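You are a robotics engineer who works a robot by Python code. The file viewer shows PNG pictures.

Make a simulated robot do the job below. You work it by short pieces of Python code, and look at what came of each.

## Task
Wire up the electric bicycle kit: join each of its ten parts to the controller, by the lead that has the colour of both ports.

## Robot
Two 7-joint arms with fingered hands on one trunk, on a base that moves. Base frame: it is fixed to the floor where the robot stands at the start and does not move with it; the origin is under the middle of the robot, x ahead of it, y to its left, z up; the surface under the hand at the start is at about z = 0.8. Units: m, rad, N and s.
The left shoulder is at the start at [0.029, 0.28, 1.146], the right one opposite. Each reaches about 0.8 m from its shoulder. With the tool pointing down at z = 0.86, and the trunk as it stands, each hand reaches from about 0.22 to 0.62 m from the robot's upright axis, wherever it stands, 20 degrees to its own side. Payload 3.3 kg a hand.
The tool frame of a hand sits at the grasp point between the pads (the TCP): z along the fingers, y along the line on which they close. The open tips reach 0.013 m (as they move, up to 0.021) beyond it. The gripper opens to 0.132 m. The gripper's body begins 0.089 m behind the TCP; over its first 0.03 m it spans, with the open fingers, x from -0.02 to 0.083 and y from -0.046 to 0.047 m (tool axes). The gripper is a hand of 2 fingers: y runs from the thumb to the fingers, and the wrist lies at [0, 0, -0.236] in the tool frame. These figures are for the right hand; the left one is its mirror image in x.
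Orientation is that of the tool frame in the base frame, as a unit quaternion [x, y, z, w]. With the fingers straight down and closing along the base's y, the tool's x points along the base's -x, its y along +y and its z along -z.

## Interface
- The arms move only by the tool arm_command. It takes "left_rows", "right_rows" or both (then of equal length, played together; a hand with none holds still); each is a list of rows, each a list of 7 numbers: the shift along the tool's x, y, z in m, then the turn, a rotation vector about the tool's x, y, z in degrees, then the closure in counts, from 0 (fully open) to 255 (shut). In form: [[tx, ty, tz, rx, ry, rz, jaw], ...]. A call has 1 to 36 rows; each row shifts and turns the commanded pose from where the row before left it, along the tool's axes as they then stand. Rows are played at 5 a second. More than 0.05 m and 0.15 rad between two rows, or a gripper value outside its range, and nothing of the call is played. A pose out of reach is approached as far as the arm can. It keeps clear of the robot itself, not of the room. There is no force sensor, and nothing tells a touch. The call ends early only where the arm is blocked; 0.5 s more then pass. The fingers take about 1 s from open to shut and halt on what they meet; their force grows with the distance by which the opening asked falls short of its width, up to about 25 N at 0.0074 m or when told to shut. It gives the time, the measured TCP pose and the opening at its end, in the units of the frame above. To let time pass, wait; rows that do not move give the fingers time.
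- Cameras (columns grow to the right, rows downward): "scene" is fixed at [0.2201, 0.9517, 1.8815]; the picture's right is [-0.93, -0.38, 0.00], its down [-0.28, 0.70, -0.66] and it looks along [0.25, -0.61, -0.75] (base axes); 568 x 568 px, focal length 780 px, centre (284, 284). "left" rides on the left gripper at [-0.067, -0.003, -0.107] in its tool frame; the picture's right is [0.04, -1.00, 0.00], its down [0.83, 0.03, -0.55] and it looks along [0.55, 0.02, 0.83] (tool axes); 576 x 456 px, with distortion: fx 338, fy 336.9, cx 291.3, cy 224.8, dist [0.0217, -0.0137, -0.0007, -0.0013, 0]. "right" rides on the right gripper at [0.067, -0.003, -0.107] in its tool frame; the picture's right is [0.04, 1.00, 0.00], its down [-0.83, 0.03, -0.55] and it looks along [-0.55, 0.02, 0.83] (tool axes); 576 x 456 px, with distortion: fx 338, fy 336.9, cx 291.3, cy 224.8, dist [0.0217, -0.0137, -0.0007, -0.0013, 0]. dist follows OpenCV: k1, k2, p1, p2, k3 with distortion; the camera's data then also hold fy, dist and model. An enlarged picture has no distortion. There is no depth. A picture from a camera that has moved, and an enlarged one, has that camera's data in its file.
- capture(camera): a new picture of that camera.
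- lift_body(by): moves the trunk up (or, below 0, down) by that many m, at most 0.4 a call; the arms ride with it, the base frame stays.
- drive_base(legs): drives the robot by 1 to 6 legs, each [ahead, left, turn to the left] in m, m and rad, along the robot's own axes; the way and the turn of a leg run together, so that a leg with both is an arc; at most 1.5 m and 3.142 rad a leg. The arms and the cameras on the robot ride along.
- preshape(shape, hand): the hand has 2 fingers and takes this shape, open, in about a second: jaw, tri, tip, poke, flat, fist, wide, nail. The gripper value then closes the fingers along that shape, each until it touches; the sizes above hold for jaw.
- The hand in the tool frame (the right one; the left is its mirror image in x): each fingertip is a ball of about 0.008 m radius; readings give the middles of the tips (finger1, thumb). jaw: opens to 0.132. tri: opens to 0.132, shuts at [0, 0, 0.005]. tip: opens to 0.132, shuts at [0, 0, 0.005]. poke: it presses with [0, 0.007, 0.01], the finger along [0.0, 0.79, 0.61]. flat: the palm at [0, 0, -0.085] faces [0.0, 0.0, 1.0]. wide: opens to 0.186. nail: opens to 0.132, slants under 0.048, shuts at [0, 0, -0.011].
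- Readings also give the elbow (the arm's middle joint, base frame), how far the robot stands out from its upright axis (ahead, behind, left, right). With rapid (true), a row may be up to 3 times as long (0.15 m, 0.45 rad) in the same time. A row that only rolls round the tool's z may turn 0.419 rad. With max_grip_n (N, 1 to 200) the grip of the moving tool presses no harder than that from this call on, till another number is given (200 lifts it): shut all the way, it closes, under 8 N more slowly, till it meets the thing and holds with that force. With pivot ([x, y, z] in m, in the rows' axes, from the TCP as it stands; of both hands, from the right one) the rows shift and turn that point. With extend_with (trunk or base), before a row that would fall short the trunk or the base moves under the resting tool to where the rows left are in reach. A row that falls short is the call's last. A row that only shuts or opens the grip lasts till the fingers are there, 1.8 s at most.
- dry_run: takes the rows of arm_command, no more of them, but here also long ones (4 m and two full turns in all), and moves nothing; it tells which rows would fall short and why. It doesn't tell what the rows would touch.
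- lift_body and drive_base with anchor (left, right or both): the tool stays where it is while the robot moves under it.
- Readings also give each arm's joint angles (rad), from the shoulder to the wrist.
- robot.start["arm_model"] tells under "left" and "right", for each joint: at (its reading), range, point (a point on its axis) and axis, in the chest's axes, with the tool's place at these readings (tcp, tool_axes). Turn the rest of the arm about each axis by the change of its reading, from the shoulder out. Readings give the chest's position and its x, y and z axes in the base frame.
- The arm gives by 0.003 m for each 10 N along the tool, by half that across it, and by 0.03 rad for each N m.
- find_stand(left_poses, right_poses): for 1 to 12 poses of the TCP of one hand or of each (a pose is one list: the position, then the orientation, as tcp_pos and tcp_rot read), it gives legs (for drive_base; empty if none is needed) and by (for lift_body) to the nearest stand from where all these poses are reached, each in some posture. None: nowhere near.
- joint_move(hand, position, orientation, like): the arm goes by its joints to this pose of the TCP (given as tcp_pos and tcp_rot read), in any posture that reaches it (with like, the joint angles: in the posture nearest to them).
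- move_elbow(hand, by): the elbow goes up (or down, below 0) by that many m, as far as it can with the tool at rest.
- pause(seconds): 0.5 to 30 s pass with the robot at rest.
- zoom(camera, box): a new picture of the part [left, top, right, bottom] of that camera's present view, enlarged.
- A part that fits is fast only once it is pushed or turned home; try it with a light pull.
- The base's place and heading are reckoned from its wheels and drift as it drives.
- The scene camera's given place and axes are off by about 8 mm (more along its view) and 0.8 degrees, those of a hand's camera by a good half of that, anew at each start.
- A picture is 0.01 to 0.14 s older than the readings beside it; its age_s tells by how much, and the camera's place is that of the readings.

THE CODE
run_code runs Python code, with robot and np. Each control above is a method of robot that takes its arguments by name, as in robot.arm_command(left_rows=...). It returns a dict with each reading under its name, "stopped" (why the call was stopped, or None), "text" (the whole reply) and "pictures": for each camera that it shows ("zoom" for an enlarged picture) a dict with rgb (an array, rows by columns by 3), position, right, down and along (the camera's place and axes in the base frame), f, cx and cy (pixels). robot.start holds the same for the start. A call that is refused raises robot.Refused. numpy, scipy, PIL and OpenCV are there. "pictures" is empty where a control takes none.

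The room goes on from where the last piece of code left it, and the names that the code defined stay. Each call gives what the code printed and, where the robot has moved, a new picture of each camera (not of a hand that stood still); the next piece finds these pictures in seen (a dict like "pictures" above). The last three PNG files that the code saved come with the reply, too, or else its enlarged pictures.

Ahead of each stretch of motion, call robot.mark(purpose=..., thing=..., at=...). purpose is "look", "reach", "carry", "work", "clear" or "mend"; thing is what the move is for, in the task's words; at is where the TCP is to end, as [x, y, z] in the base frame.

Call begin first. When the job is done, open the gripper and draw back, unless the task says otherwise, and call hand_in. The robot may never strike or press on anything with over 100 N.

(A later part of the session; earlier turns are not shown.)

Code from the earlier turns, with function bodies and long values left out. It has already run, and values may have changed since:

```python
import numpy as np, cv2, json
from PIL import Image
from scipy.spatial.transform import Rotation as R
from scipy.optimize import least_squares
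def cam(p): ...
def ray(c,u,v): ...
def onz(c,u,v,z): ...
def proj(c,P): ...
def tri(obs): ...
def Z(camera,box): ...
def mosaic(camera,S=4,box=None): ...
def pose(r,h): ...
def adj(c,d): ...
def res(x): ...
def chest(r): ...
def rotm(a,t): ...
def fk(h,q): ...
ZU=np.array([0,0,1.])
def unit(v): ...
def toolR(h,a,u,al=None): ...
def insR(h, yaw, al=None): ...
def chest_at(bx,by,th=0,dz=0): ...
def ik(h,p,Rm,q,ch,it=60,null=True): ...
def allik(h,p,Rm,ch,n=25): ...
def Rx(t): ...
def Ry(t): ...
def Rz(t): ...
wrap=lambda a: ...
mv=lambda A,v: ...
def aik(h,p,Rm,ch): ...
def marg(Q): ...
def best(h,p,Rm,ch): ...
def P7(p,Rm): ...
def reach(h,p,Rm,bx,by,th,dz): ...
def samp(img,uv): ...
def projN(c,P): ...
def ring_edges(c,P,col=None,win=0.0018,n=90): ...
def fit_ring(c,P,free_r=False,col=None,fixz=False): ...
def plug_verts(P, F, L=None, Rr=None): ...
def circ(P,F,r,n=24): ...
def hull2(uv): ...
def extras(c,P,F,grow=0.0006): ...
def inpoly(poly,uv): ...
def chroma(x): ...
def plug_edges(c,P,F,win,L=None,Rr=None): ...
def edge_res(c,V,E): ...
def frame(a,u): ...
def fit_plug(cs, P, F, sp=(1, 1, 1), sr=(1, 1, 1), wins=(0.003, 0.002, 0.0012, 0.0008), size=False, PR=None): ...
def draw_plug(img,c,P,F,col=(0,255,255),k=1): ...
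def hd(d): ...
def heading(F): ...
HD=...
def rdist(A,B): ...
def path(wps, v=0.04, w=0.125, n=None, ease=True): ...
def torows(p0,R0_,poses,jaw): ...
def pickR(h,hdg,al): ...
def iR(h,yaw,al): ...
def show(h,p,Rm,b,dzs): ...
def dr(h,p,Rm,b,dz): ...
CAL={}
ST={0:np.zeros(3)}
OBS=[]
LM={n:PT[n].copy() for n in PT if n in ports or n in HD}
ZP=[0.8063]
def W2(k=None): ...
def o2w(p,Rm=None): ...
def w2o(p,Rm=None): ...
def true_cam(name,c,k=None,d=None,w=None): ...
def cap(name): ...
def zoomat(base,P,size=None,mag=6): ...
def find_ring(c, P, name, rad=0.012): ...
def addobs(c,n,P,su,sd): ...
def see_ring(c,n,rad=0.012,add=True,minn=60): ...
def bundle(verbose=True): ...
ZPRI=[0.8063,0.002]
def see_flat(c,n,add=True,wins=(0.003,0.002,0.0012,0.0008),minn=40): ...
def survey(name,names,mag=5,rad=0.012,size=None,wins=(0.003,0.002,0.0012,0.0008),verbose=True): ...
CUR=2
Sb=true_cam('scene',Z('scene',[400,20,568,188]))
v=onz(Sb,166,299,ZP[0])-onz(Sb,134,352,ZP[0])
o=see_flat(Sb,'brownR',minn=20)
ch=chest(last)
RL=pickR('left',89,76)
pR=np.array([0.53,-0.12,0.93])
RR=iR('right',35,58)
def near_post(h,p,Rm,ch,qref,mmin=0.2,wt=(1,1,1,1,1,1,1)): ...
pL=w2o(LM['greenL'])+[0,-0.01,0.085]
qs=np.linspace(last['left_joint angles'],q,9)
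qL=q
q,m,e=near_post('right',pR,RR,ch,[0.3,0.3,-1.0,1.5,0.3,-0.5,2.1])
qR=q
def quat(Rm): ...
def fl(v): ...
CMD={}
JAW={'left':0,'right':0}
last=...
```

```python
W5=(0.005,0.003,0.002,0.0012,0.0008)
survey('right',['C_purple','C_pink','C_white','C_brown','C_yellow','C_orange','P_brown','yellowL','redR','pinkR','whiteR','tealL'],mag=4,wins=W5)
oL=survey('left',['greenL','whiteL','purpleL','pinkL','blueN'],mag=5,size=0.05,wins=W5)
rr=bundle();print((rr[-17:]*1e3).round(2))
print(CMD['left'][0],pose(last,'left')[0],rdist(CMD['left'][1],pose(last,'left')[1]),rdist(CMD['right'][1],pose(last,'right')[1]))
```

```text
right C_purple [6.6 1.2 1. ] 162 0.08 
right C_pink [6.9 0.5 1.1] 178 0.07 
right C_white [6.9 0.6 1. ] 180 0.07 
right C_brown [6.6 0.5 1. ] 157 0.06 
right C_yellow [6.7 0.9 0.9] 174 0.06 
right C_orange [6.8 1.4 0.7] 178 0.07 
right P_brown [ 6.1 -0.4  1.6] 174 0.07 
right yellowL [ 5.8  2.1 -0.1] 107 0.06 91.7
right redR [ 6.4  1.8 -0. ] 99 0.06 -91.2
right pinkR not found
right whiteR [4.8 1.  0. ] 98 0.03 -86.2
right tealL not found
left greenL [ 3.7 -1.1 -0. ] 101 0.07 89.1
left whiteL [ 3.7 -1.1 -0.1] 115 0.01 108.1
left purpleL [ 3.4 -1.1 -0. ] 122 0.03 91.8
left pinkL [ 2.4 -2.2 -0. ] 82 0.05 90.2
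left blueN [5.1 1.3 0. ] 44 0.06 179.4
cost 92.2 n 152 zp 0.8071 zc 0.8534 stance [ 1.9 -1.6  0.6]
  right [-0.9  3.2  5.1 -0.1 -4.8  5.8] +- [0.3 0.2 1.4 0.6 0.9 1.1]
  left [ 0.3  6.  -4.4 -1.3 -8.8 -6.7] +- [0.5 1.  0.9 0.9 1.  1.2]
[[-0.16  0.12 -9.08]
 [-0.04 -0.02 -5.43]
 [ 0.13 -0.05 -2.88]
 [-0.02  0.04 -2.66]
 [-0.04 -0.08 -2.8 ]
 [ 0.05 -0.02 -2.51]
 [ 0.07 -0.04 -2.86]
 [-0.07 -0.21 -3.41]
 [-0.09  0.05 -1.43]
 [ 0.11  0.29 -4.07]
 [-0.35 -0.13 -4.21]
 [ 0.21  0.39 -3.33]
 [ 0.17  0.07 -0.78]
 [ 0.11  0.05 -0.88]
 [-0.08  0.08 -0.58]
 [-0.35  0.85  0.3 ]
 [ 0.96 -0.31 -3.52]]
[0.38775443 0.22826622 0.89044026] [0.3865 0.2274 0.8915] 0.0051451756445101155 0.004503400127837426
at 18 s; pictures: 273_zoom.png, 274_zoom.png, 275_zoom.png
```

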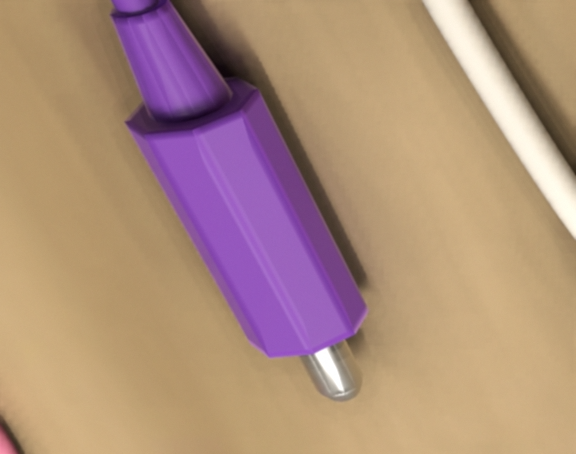

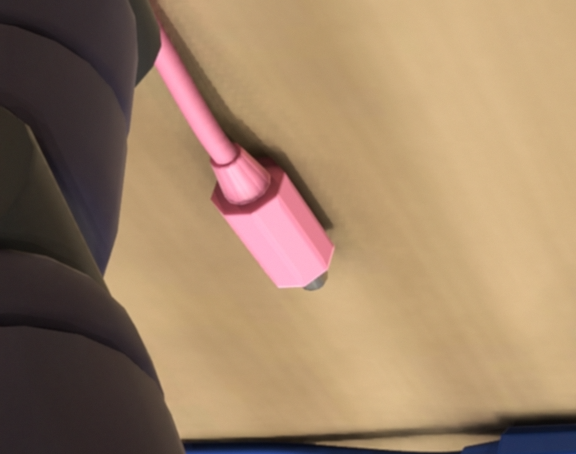

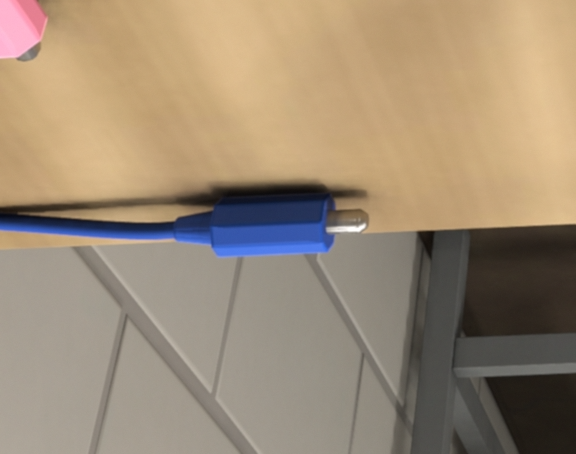

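```python
import inspect
KS=[0.0]
def bundle(verbose=True):
    ns=sorted({o['n'] for o in OBS});ks=sorted(k for k in ST if k>0);cn=['scene','right','left']
    x0=np.r_[np.concatenate([CAL[c] for c in cn]),ZP[0],KS[0],np.concatenate([ST[k] for k in ks]),np.concatenate([LM[n] for n in ns])]
    ci=np.array([cn.index(o['cam']) for o in OBS]);ki=np.array([0 if o['cam']=='scene' or o['k']==0 else 1+ks.index(o['k']) for o in OBS]);ni=np.array([ns.index(o['n']) for o in OBS])
    p0=np.array([o['c']['p'] for o in OBS]);M0=np.array([o['c']['M'] for o in OBS]);q=np.array([o['q'] for o in OBS]);su=np.array([o['su'] for o in OBS]);sd=np.array([o['sd'] for o in OBS])
    U,_,Vt=np.linalg.svd(M0);M0=U@Vt
    dq=np.linalg.norm(q,axis=1);e3=q/dq[:,None];e1=np.cross([0,1,0],e3);e1/=np.linalg.norm(e1,axis=1)[:,None];e2=np.cross(e3,e1)
    Cm=np.array([n[:2]=='C_' for n in ns]);Tm=np.array([n[:2] not in('C_','P_') for n in ns])
    def un(x): return x[:18].reshape(3,6),x[18],np.r_[np.zeros(3),x[20:20+3*len(ks)]].reshape(-1,3),x[20+3*len(ks):].reshape(-1,3)
    def raw(x):
        D,zp,Wk,P=un(x);w=Wk[ki];Po=mv(Rz(-w[:,2]),P[ni]-np.c_[w[:,:2],0*w[:,0]])
        v=mv(R.from_rotvec(D[:,3:]).as_matrix()[ci],mv(M0,Po-p0)-D[ci,:3])-q*(1+x[19])
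        return np.stack([(v*e1).sum(1),(v*e2).sum(1),(v*e3).sum(1)],1)
    def f(x):
        D,zp,Wk,P=un(x);r=(raw(x)/np.c_[su,su,sd]).ravel();r=np.sign(r)*2*np.sqrt(np.log1p((r/2)**2))
        return np.r_[r,x[19]/0.01,D[0,:3]/0.006,D[0,3:]/0.009,D[1:,:3].ravel()/0.003,D[1:,3:].ravel()/0.005,(P[Cm,2]-P[Cm,2].mean())/1e-4,(P[Tm,2]-zp)/2e-4,(zp-ZPRI[0])/ZPRI[1],(np.diff(Wk,axis=0)/[0.01,0.01,0.02]).ravel()]
    o=least_squares(f,x0,x_scale=1e-3,max_nfev=15);D,zp,Wk,P=un(o.x)
    for i,c in enumerate(cn): CAL[c]=D[i].copy()
    for i,k in enumerate(ks): ST[k]=Wk[i+1].copy()
    for i,n in enumerate(ns): LM[n]=P[i].copy()
    ZP[0]=zp;KS[0]=o.x[19];rr=raw(o.x)
    if verbose:
        sg=np.sqrt(np.diag(np.linalg.inv(o.jac.T@o.jac)))
        print('cost',round(o.cost,1),'n',len(OBS),'zp %.4f'%zp,'zc %.4f'%P[Cm,2].mean(),'ks %.4f'%KS[0],'stance',(ST[CUR]*1e3).round(1))
        if verbose>1:
            for i in (1,2): print(' ',cn[i],(D[i]*1e3).round(1),'+-',(sg[6*i:6*i+6]*1e3).round(1))
    return rr
bundle(2)
def err(h,r=None):
    r=r or last;p,Rm=pose(r,h);return ((p-CMD[h][0])*1e3).round(1),(R.from_matrix(Rm@CMD[h][1].T).as_rotvec()*1e3).round(0)
def rep(h):
    r=last;print(h,'t',r['t'],'p',r[h+'_tcp_pos'],'err mm/mrad',*err(h),'w',r[h+'_width'],'marg %.2f'%marg(np.array(r[h+'_joint angles'])),'stop',r['stopped'])
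def mkrows(plan,v=0.04,w=0.125,ease=True,n=None):
    # plan: {hand:(waypoints,jaw)}; jaw a number or a function of the row's share 0..1
    ps={h:path([CMD[h]]+list(wp),v,w,ease=ease) for h,(wp,j) in plan.items()};n=max([len(p) for p in ps.values()]+[n or 0]);rows={}
    for h,(wp,j) in plan.items():
        ps[h]=path([CMD[h]]+list(wp),v,w,n=n,ease=ease);j=JAW[h] if j is None else j
        jw=[j((i+1)/n) for i in range(n)] if callable(j) else j
        rows[h]=torows(*CMD[h],ps[h],jw)
    return rows,ps
def go(plan,v=0.04,w=0.125,ease=True,dry=False,check=True,n=None,quiet=False,**kw):
    global last
    rows,ps=mkrows(plan,v,w,ease,n);args={h+'_rows':rows[h] for h in rows}
    if check or dry:
        d=robot.dry_run(**args);bad=[k+': '+str(d[k]) for k in d if 'short' in k and d[k] and not str(d[k]).lower().startswith('no')]
        if dry: print(len(list(rows.values())[0]),'rows;',bad or 'ok');return not bad
        if bad: raise RuntimeError('not run: '+str(bad))
    last=robot.arm_command(**args,**kw)
    for h in rows:
        CMD[h]=ps[h][-1];JAW[h]=rows[h][-1][6]
    if last['stopped']:
        print(last['text'])
        for h in CMD: CMD[h]=pose(last,h)
    if not quiet:
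        for h in rows: rep(h)
    return last
def jawto(a,b,t0=0,t1=1): return lambda t:a+(b-a)*np.clip((t-t0)/(t1-t0),0,1)
def grasp_pose(h,P,hdg,al,tipz,up=0.0,back=0.001):
    # fingertip middles level with the table + 8 mm, beside the plug's middle
    Rm=pickR(h,hdg,al);ball=np.r_[P[:2],ZP[0]-0.0062+0.008+up]-hd(hdg)*back
    return w2o(ball-Rm[:,2]*tipz,Rm)
g1=grasp_pose('left',LM['greenL'],HD['greenL'],57,0.010,up=0.017,back=0.008)
plan={'left':([g1],jawto(0,203,0,0.8))}
print(robot.dry_run(left_rows=mkrows(plan,v=0.025,w=0.08)[0]['left']))
```

```text
cost 69.4 n 152 zp 0.8081 zc 0.8544 ks -0.0096 stance [ 1.5 -1.5  0.2]
  right [-0.8  3.2  4.6 -0.4 -4.5  5.3] +- [0.3 0.2 1.4 0.6 0.9 1.1]
  left [ 0.1  6.5 -4.6 -1.2 -9.4 -7.5] +- [0.5 1.  0.9 0.9 1.  1.2]
{'stopped': None, 'text': 'every row is in reach\nleft fingertips at the last pose, as now bent (base frame): [[0.463, 0.224, 0.831], [0.314, 0.226, 0.831]]', 'every row is in reach': '', 'left fingertips at the last pose, as now bent (base frame)': [[0.463, 0.224, 0.831], [0.314, 0.226, 0.831]], 'pictures': {}}
at 18 s; pictures: scene
```

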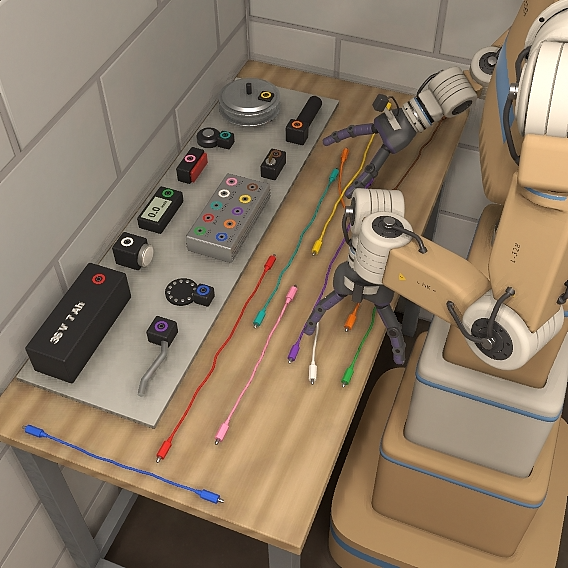

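```python
for o in OBS:
    if o['n'][:2] in('C_','P_'): o['q']=o['q']*8.75/8.825
RI,RO=0.0065,0.011;KS[0]=0
go(plan,v=0.018,w=0.06)
print(last['left_fingertips'],last['left_joint angles'],last['chest position'])
oL=survey('left',['greenL','whiteL'],mag=5,size=0.06)
cS=zoomat(cap('scene'),LM['greenL']+[0,0,0.02])
```

```text
left t 21.1 p [0.3882, 0.221, 0.8352] err mm/mrad [-1.  -1.4 -0.1] [-1.  3.  1.] w 0.0265 marg 0.29 stop None
[[0.0006, 0.0216, 0.0045], [0.0006, -0.0228, 0.0049]] [0.223, 0.129, -1.011, 1.213, -0.585, -1.719, 1.511] [0.1694, -0.0025, 1.4335]
left greenL [ 1.  -0.2 -0. ] 90 0.09 88.9
left whiteL [ 1.2  0.3 -0.1] 73 0.08 107.8
at 21 s; pictures: scene, left, 281_zoom.png, 282_zoom.png, 284_zoom.png
```

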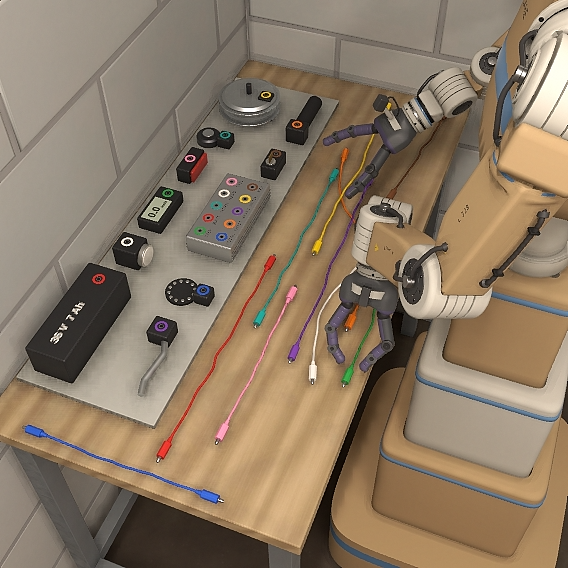

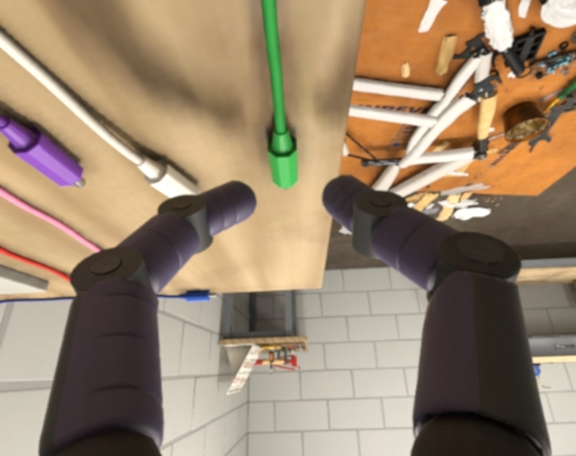

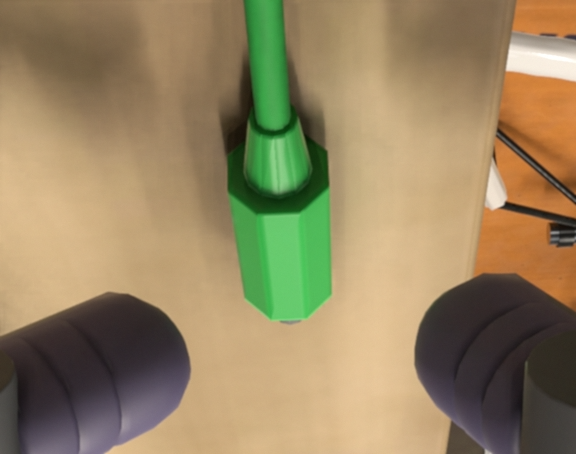

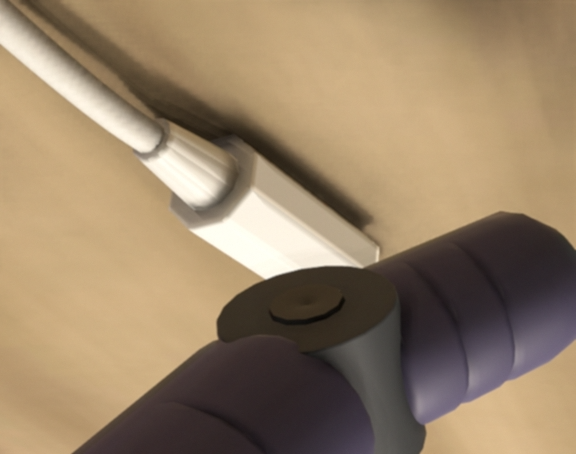

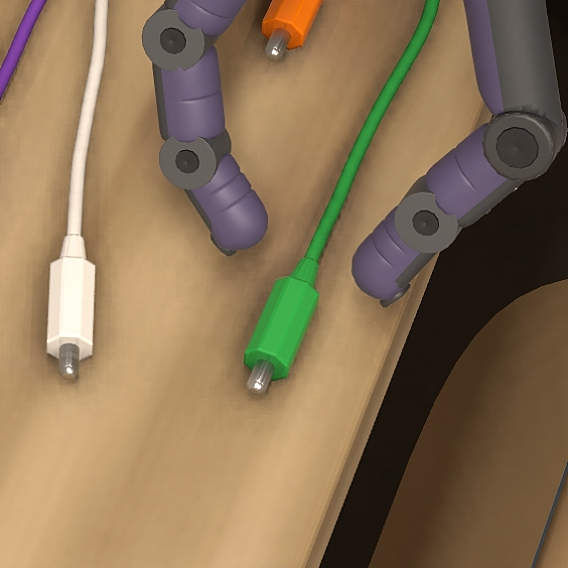

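```python
bundle(2)
def tips(h,r=None):
    r=r or last;p,Rm=o2w(*pose(r,h));return p+np.array(r[h+'_fingertips'])@Rm.T
def drawballs(im,c,T,rad=0.0085,col=(255,255,0)):
    for t in T:
        d=unit(t-c['p']);F=frame(d,[0.3,0.5,0.81]);uv=projN(c,circ(t,F,rad,48))
        cv2.polylines(im,[np.round((uv-.5)*16).astype(np.int32)],True,col,1,cv2.LINE_AA,4)
c=zoomat(cap('left'),tips('left').mean(0),size=0.06);im=c['rgb'].copy();drawballs(im,c,tips('left'))
o=see_flat(c,'greenL',add=False);draw_plug(im,c,o['P'],o['F']);print(o['P'],LM['greenL'],heading(o['F']))
o2=fit_plug([c],o['P'],o['F'],sp=(1,1,1e-6),sr=(1e-5,1,1e-5),size=True);print(o2['L'],o2['R'],o2['rms'])
c2=true_cam('scene',cS);im2=c2['rgb'].copy();drawballs(im2,c2,tips('left'));draw_plug(im2,c2,o['P'],o['F'])
def side(*ims):
    H=max(i.shape[0] for i in ims);return np.hstack([np.pad(i,((0,H-i.shape[0]),(0,0),(0,0))) for i in ims])
def save(im,name='v.png'): Image.fromarray(im).save(name)
save(side(im,im2))
```

```text
cost 73.8 n 154 zp 0.8079 zc 0.8541 ks -0.0015 stance [ 1.5 -1.4  0.2]
  right [-0.8  3.2  5.  -0.5 -4.6  5.5] +- [0.3 0.2 1.  0.6 0.8 0.9]
  left [ 0.3  6.2 -4.4 -1.1 -9.3 -7.2] +- [0.4 0.8 0.7 0.8 0.9 1. ]
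[0.39173685 0.23428701 0.80787447] [0.39104423 0.23441439 0.80787116] 88.82446788147438
0.021089811042077126 0.006662639881753257 0.09071410240935525
at 21 s; pictures: v.png
```

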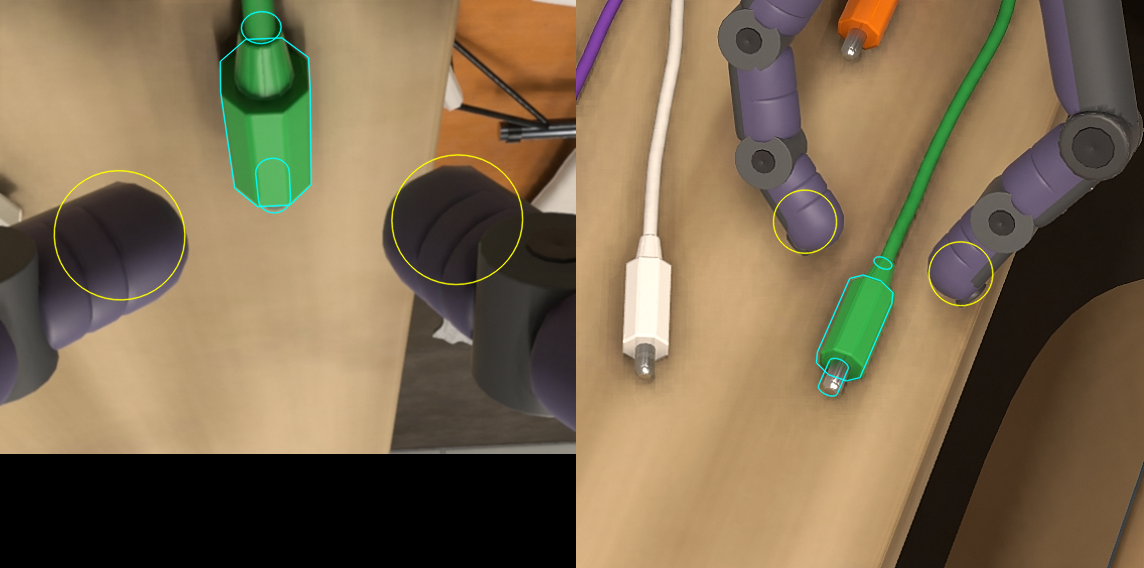

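```python
def comp(h,p,Rm):
    # take out the arm's present small standing error
    pm,Rmm=pose(last,h);return p-(pm-CMD[h][0]),CMD[h][1]@Rmm.T@Rm
TIPZ=0.0047
g2=grasp_pose('left',o['P'],HD['greenL'],57,TIPZ,up=-0.001,back=0.001)
g2=(g2[0]-[-0.0008,-0.001,0],g2[1])
go({'left':([g2],None)},v=0.008)
print(last['left_fingertips'],tips('left').round(4))
c=zoomat(cap('left'),tips('left').mean(0),size=0.06);c2=zoomat(cap('scene'),tips('left').mean(0));save(side(c['rgb'],c2['rgb']))
```

```text
left t 22.3 p [0.3909, 0.2322, 0.8148] err mm/mrad [-0.1 -0.9  2.2] [2. 3. 4.] w 0.0284 marg 0.40 stop None
[[0.0006, 0.0216, 0.0045], [-0.001, -0.0217, 0.0051]] [[0.414  0.2335 0.8113]
 [0.3707 0.2331 0.81  ]]
at 22 s; pictures: scene, left, v.png
```

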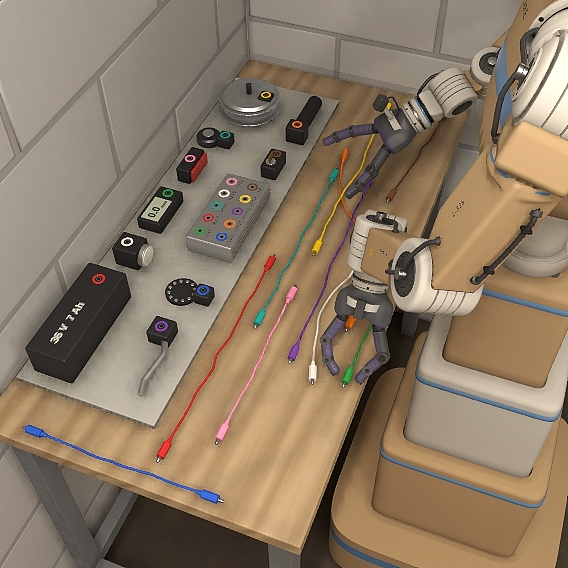

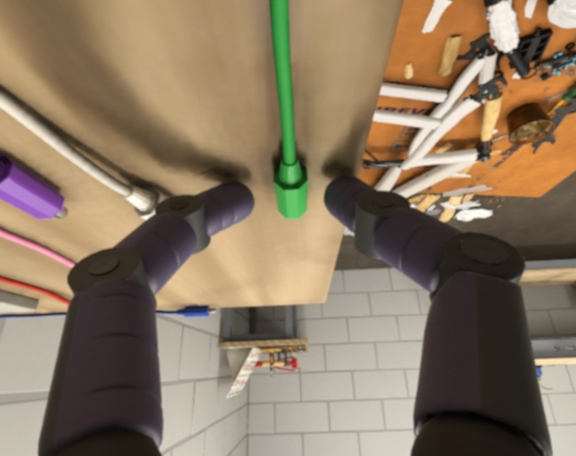

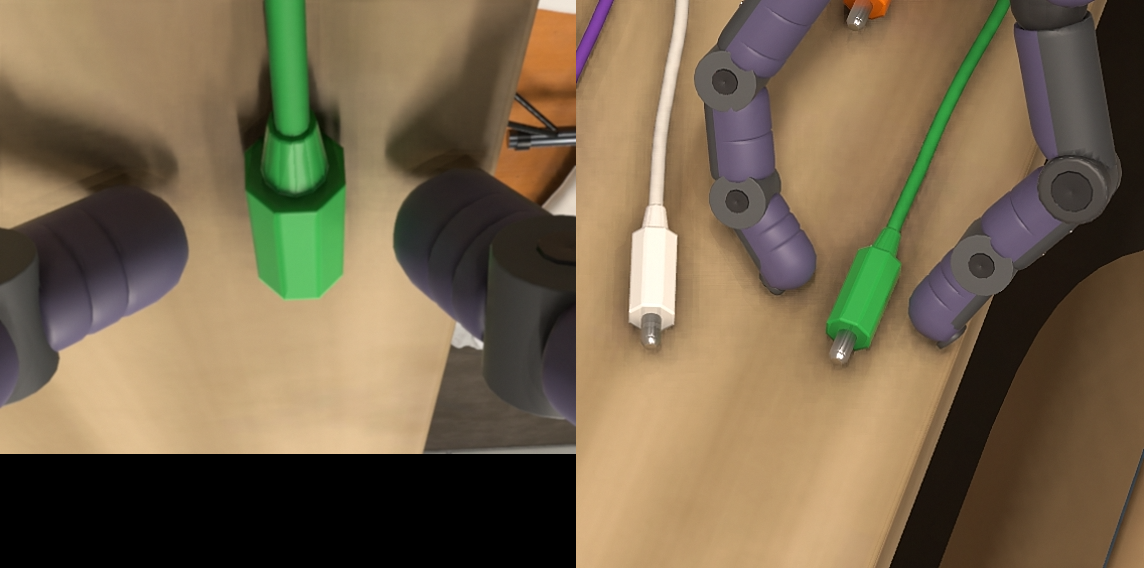

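```python
def shift(h,d,dR=None):
    p,Rm=CMD[h];return (p+np.array(d,float),Rm if dR is None else R.from_rotvec(dR).as_matrix()@Rm)
def rows_direct(h,poses,jaws,quiet=False,**kw):
    global last
    last=robot.arm_command(**{h+'_rows':torows(*CMD[h],poses,jaws)},**kw)
    CMD[h]=poses[-1];JAW[h]=int(np.broadcast_to(jaws,(len(poses),))[-1])
    if last['stopped']:
        print(last['text'])
        for k in CMD: CMD[k]=pose(last,k)
    if not quiet: rep(h)
pp=shift('left',[0.0,0,0.0008])
rows_direct('left',[pp]*3,[218,232,255])
print(last['left_fingertips'],tips('left').round(4))
c=zoomat(cap('left'),tips('left').mean(0),size=0.05);c2=zoomat(cap('scene'),tips('left').mean(0));save(side(c['rgb'],c2['rgb']))
```

```text
left t 23.9 p [0.3904, 0.2324, 0.8148] err mm/mrad [-0.6 -0.7  1.4] [3. 2. 1.] w 0.0142 marg 0.40 stop None
[[0.0004, 0.01, 0.0033], [0.0002, -0.0133, 0.0036]] [[0.4019 0.233  0.8122]
 [0.3786 0.2334 0.8119]]
at 24 s; pictures: scene, left, v.png
```

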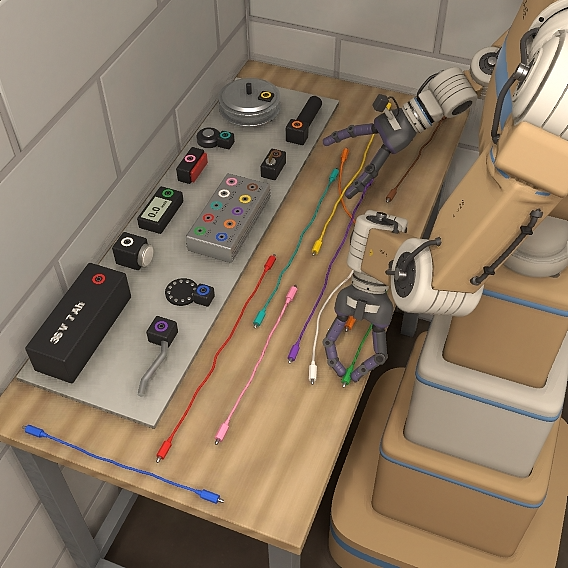

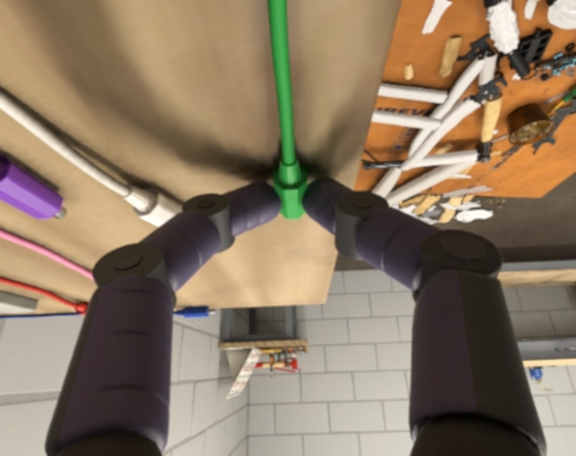

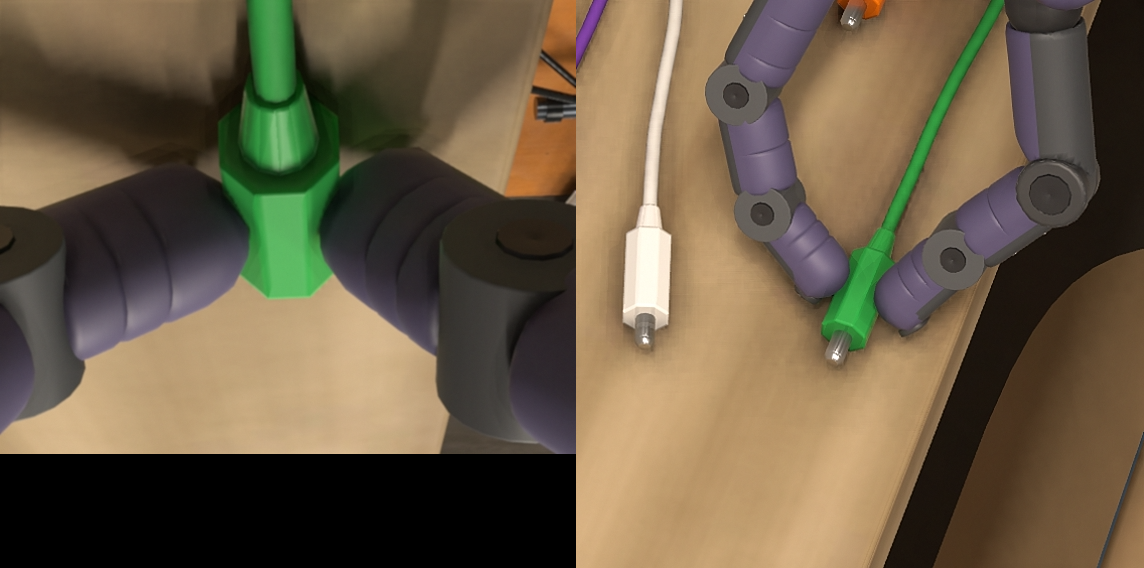

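```python
robot.mark(purpose='carry',thing='green lead',at=[0.58,0.08,1.12])
pG,RG_=pose(last,'left')
p1=shift('left',[0.002,0,0.012]);p2=shift('left',[0.012,-0.008,0.05],np.array([-0.25,0,0]))
go({'left':([p1,p2],None)},v=0.015,w=0.08)
print(last['left_fingertips'])
c=zoomat(cap('left'),tips('left').mean(0),size=0.05);c2=zoomat(cap('scene'),tips('left').mean(0));save(side(c['rgb'],c2['rgb']))
```

```text
left t 25.6 p [0.403, 0.2253, 0.8623] err mm/mrad [-0.   0.2 -1.1] [-2. -1. -1.] w 0.0 marg 0.33 stop None
[[-0.0002, 0.0049, 0.0044], [0.0004, -0.005, 0.0033]]
at 26 s; pictures: scene, left, v.png
```

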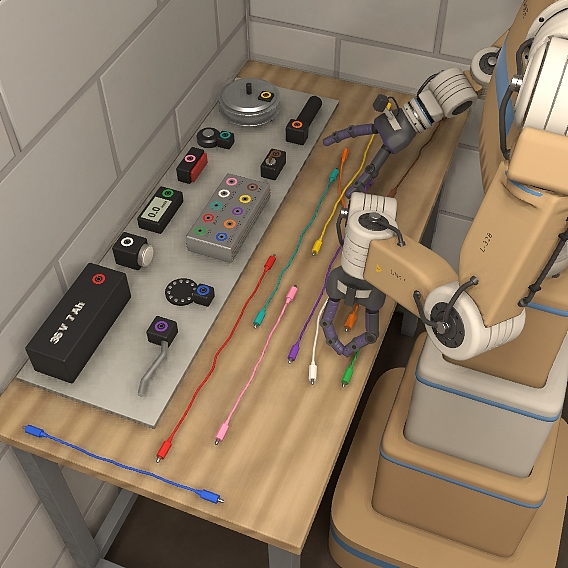

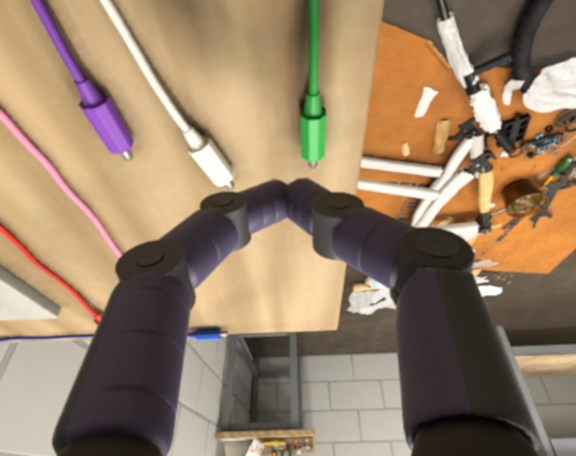

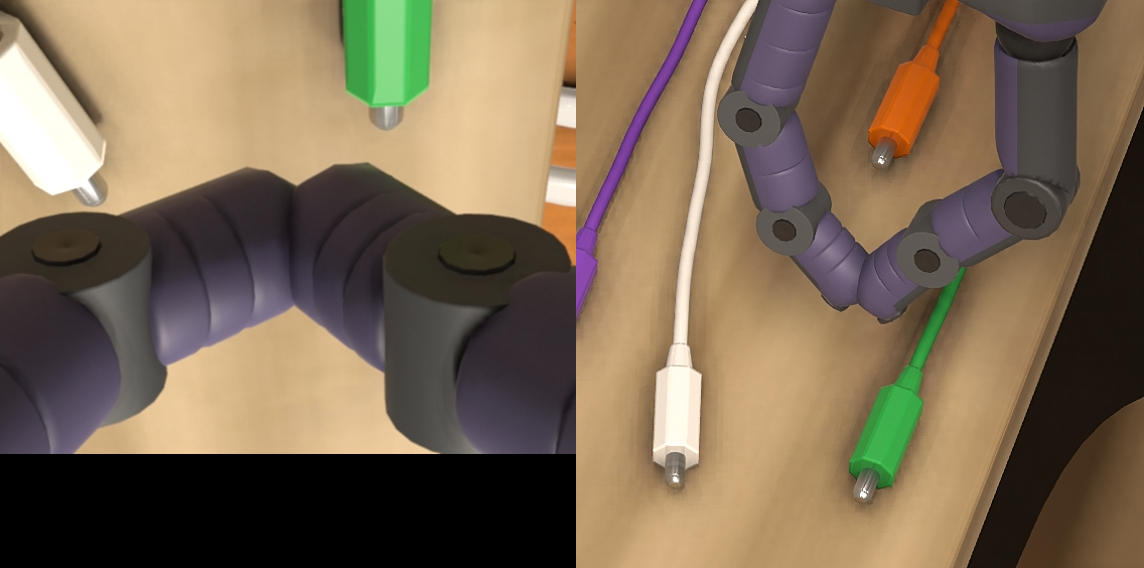

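```python
robot.mark(purpose='mend',thing='green lead',at=fl(w2o(LM['greenL'])))
o=survey('left',['greenL'],mag=6,size=0.045)['greenL']
o2=fit_plug([o['c']],o['P'],o['F'],sp=(1,1,1e-6),sr=(1e-5,1,1e-5),size=True);print(o2['L'],o2['R'],o2['rms'],o2['n'],o2['N'])
last=robot.preshape(shape='nail',hand='left');JAW['left']=0;print(last['left_fingertips'],last['left_width'])
g1=grasp_pose('left',o['P'],HD['greenL'],57,0.0,up=0.02,back=0.008)
go({'left':([g1],jawto(0,208,0,0.7))},v=0.008,w=0.05)
print(last['left_fingertips'],tips('left').round(4))
c=zoomat(cap('left'),tips('left').mean(0),size=0.07);c2=zoomat(cap('scene'),tips('left').mean(0));save(side(c['rgb'],c2['rgb']))
```

```text
left greenL [-0.5  0.8  0. ] 92 0.08 89.5
0.025819281431878675 0.006826364744983256 0.06375741663125964 94 108
[[-0.0002, 0.0663, 0.0078], [0.0004, -0.0711, 0.0053]] 0.1235
left t 28.7 p [0.3888, 0.2294, 0.8299] err mm/mrad [-0.1  0.8  0.2] [-1.  1.  0.] w 0.027 marg 0.32 stop None
[[0.0008, 0.02, -0.0109], [-0.0001, -0.0255, -0.0114]] [[0.4101 0.2224 0.8395]
 [0.3646 0.2222 0.8394]]
at 29 s; pictures: scene, left, v.png
```

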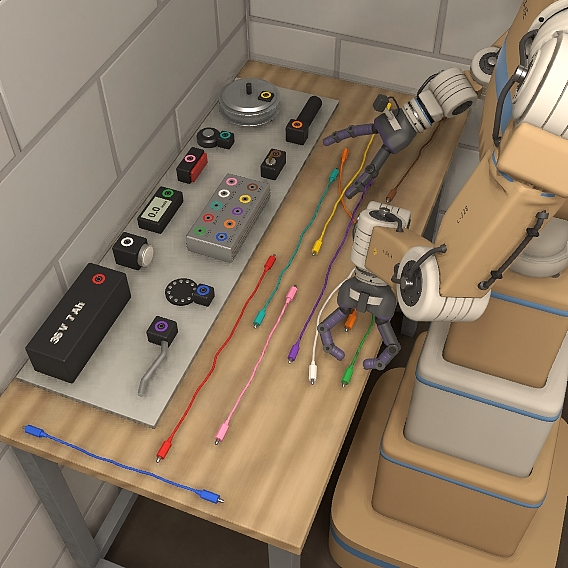

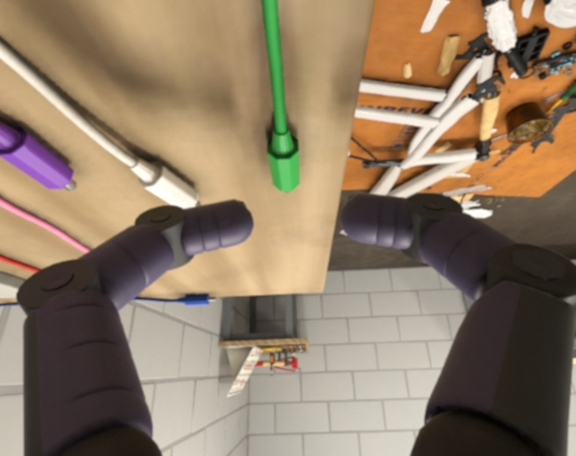

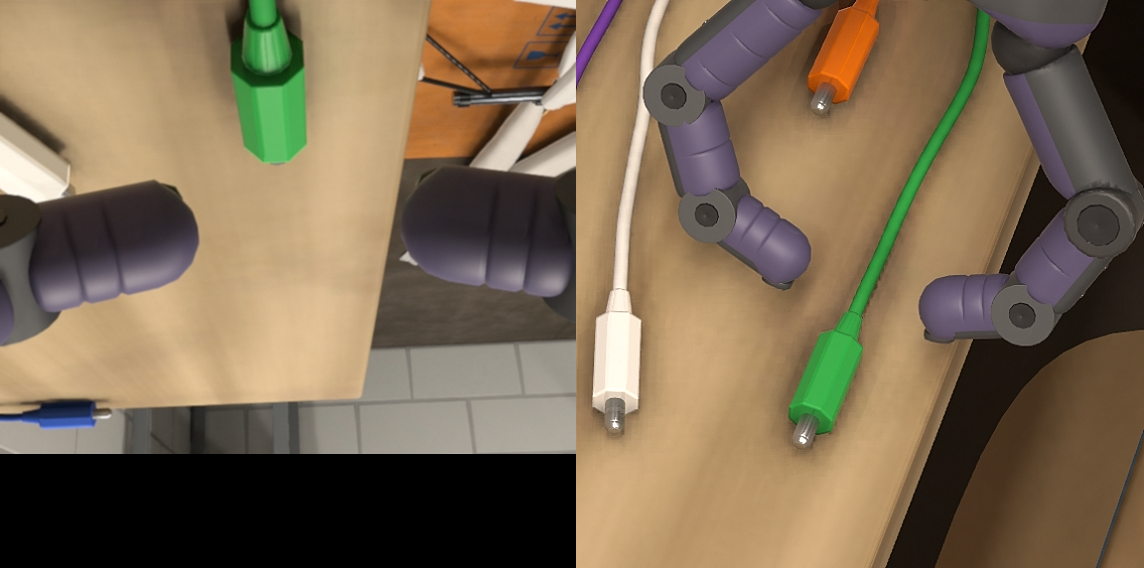

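```python
def toolc(h,P,r=None):
    p,Rm=o2w(*pose(r or last,h));return (np.asarray(P)-p)@Rm
dep=np.linalg.norm(tips('left').mean(0)-c['p'])
for uv in((198,235),(402,218)): print((toolc('left',c['p']+ray(c,*uv)*dep)*1e3).round(1))
o=survey('left',['greenL'],mag=6,size=0.045)['greenL']
def grasp_pose2(h,P,hdg,al,tip,zball,back=0.001):
    Rm=pickR(h,hdg,al);ball=np.r_[P[:2],zball]-hd(hdg)*back
    return w2o(ball-Rm@np.array(tip),Rm)
NT=[0,-0.002,-0.011]
g2=grasp_pose2('left',o['P'],HD['greenL'],57,NT,0.8092,back=0.002)
go({'left':([g2],None)},v=0.008)
print(last['left_fingertips'],tips('left').round(4))
c=zoomat(cap('left'),tips('left').mean(0),size=0.05);c2=zoomat(cap('scene'),tips('left').mean(0));save(side(c['rgb'],c2['rgb']))
```

```text
[  0.2  11.2 -12.1]
[ -1.  -20.1 -11.6]
left greenL [-1.1 -1.   0. ] 91 0.08 89.4
left t 30.3 p [0.3896, 0.2385, 0.7997] err mm/mrad [-1.  -0.2 -0.3] [-1.  1.  0.] w 0.0245 marg 0.47 stop None
[[0.0008, 0.02, -0.0109], [-0.0003, -0.0211, -0.0125]] [[0.4109 0.2315 0.8093]
 [0.3698 0.2305 0.81  ]]
at 30 s; pictures: scene, left, v.png
```

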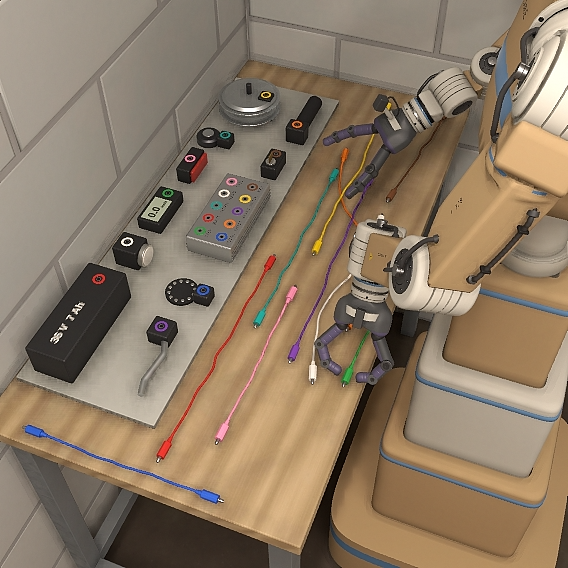

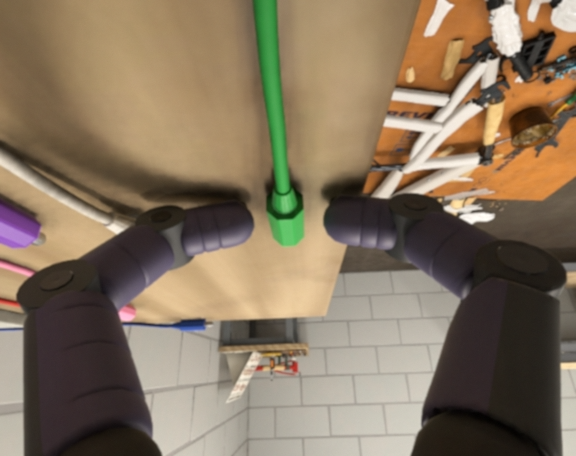

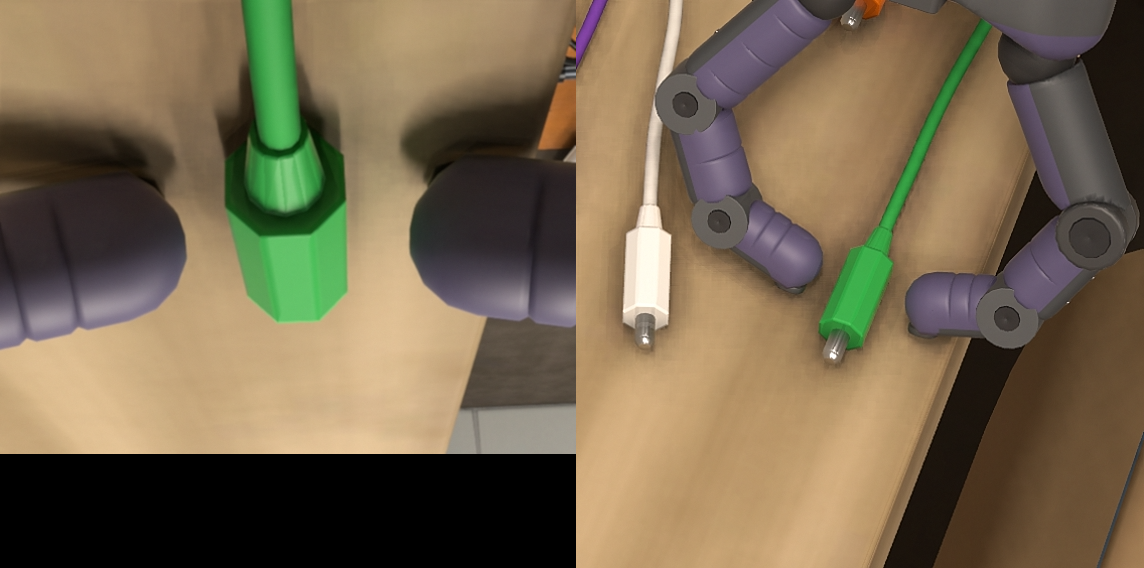

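```python
pp=shift('left',[0.0003,0.001,-0.0015])
rows_direct('left',[pp]*2,[208,255],max_grip_n=6)
print(last['left_fingertips'],tips('left').round(4))
c=zoomat(cap('left'),tips('left').mean(0),size=0.05);c2=zoomat(cap('scene'),tips('left').mean(0));save(side(c['rgb'],c2['rgb']))
```

```text
left t 31.1 p [0.391, 0.2379, 0.7996] err mm/mrad [ 0.1 -1.8  1.1] [-4.  1. -1.] w 0.013 marg 0.48 stop None
[[-0.0002, 0.0133, -0.0111], [-0.0001, -0.0142, -0.0109]] [[0.4056 0.2301 0.8088]
 [0.3781 0.2308 0.8087]]
at 31 s; pictures: scene, left, v.png
```

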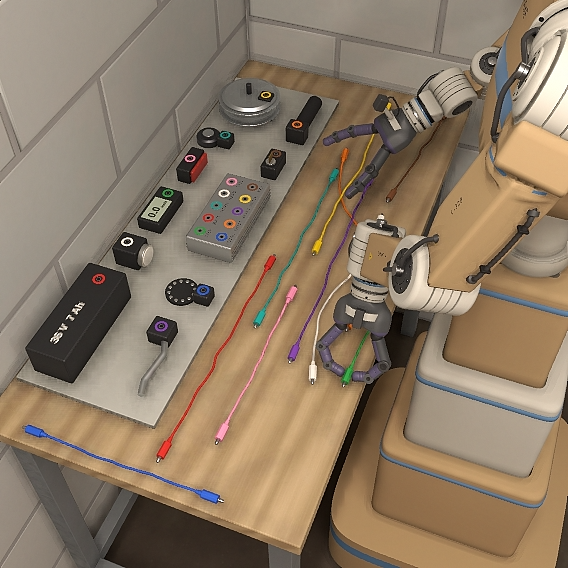

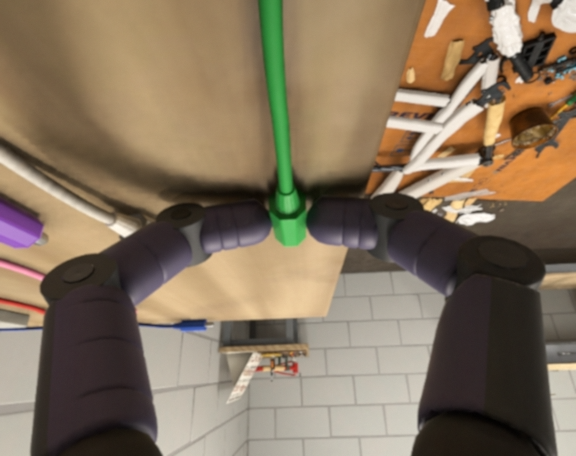

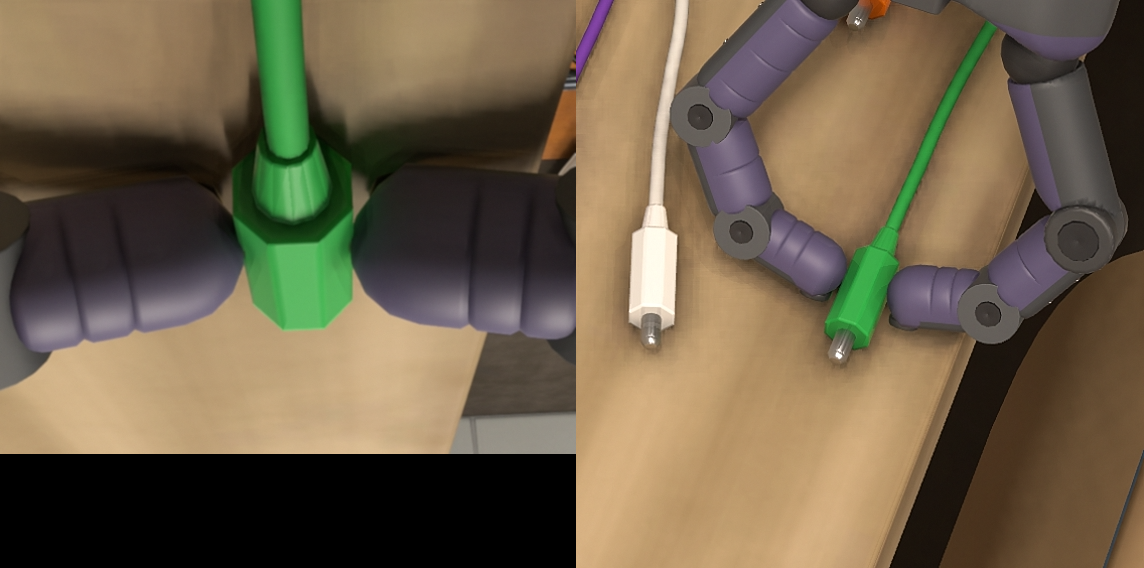

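```python
robot.mark(purpose='carry',thing='green lead',at=[0.58,0.08,1.12])
def pic(h,size=0.05,P=None):
    P=tips(h).mean(0) if P is None else P
    c=zoomat(cap(h),P,size=size);c2=zoomat(cap('scene'),P);return c,c2
cG=c
p1=shift('left',[0.001,0,0.014]);p2=shift('left',[0.008,-0.006,0.045],np.array([-0.15,0,0]))
go({'left':([p1,p2],None)},v=0.009,w=0.06)
print(last['left_fingertips'])
c,c2=pic('left');save(side(c['rgb'],c2['rgb']))
```

```text
left t 32.9 p [0.3988, 0.235, 0.8432] err mm/mrad [-0.1  1.3 -0.3] [ 6.  3. -3.] w 0.0094 marg 0.35 stop None
[[-0.0006, 0.0111, -0.0107], [0.0002, -0.0138, -0.0117]]
at 33 s; pictures: scene, left, v.png
```

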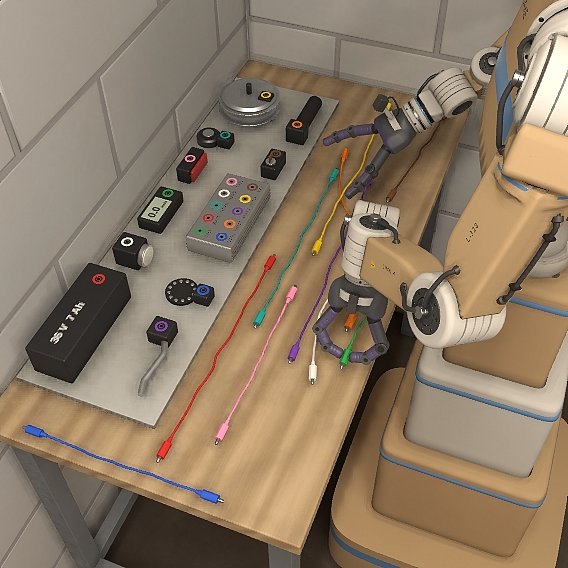

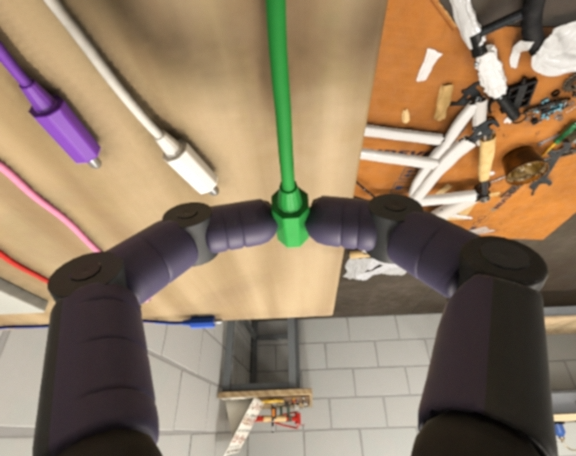

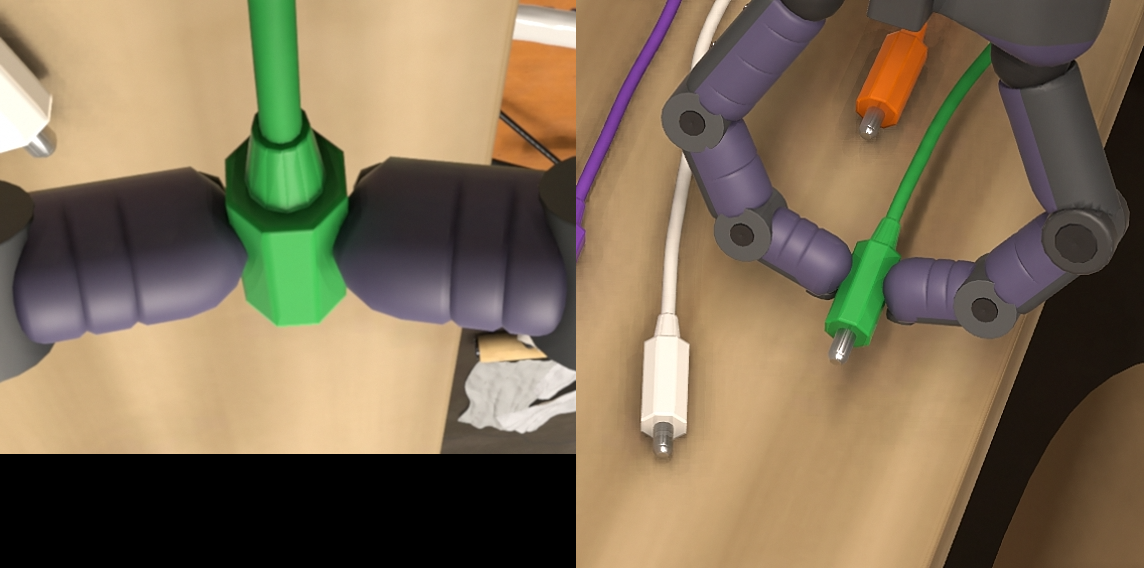

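```python
ch=chest(last)
def holdR(h,hdg,pitch,roll,al=57):
    a=hd(hdg)*np.cos(np.radians(pitch))-ZU*np.sin(np.radians(pitch));u=frame(a,ZU if pitch<89 else hd(hdg))[:,1]
    return toolR(h,a,rotm(a,np.radians(roll))@u,np.radians(al))
for p in ([0.45,0.17,1.0],[0.5,0.12,1.12],[0.57,0.06,1.13]):
    print(p)
    for hdg,pitch in((90,0),(90,30),(90,60),(60,0),(60,30),(120,30),(120,60)):
        o=[]
        for roll in (0,-25,-50,-75,-100):
            Q,E=aik('left',np.array(p),holdR('left',hdg,pitch,roll),ch);k=(Q[:,0]<1.3)&(Q[:,6]>-1) if len(Q) else []
            o.append('%.2f'%marg(Q[k]).max() if np.any(k) else ' .  ')
        print('  ',hdg,pitch,' '.join(o))
print(holdR('left',90,0,-50).round(2))
```

```text
[0.45, 0.17, 1.0]
   90 0  .    .    .   0.02  .  
   90 30  .   0.25 0.19 0.22  .  
   90 60 0.54 0.31 0.29 0.47 0.21
   60 0  .   0.06 0.42 0.53 0.32
   60 30 0.06 0.30 0.30 0.53 0.52
   120 30  .   0.04  .    .    .  
   120 60 0.22 0.25 0.25 0.06  .  
[0.5, 0.12, 1.12]
   90 0  .    .    .    .    .  
   90 30  .    .    .    .    .  
   90 60 0.20 0.07 0.06 0.10 0.01
   60 0  .    .    .   0.42 0.45
   60 30  .    .   0.08 0.19 0.45
   120 30  .    .    .    .    .  
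   120 60  .   0.13  .    .    .  
[0.57, 0.06, 1.13]
   90 0  .    .    .    .    .  
   90 30  .    .    .    .    .  
   90 60 0.10 0.16 0.38 0.13  .  
   60 0  .    .   0.06 0.25 0.28
   60 30  .   0.03 0.35 0.27 0.28
   120 30  .    .    .    .    .  
   120 60 0.04 0.20 0.04  .    .  
[[-0.42  0.64  0.64]
 [ 0.84 -0.    0.54]
 [ 0.35  0.77 -0.54]]
at 33 s; pictures: none, as the robot has not moved
```

```python
def margins(h,wps,ch=None,v=0.04,w=0.125):
    ch=ch or chest(last);q=np.array(last[h+'_joint angles']);o=[]
    for p,Rm in path([CMD[h]]+list(wps),v,w):
        Q,E=aik(h,p,Rm,ch)
        if len(Q)==0: o.append(-1);continue
        d=np.abs(Q-q).max(1);k=d<max(0.45,d.min()+0.1);i=np.where(k,marg(Q),-9).argmax();o.append(round(float(marg(Q[i])),2) if d[i]<0.8 else -2);q=Q[i]
    return o
wps=[(np.array([0.43,0.20,0.94]),holdR('left',78,28,-28)),(np.array([0.48,0.14,1.05]),holdR('left',58,25,-68)),(np.array([0.575,0.07,1.13]),holdR('left',45,18,-88))]
print(margins('left',wps));go({'left':(wps,None)},dry=True)
```

```text
[0.38, 0.4, 0.45, 0.51, 0.47, 0.41, -2, 0.12, 0.2, 0.13, 0.08, 0.04, 0.02, -2, 0.53]
15 rows; ok
at 34 s; pictures: scene
```

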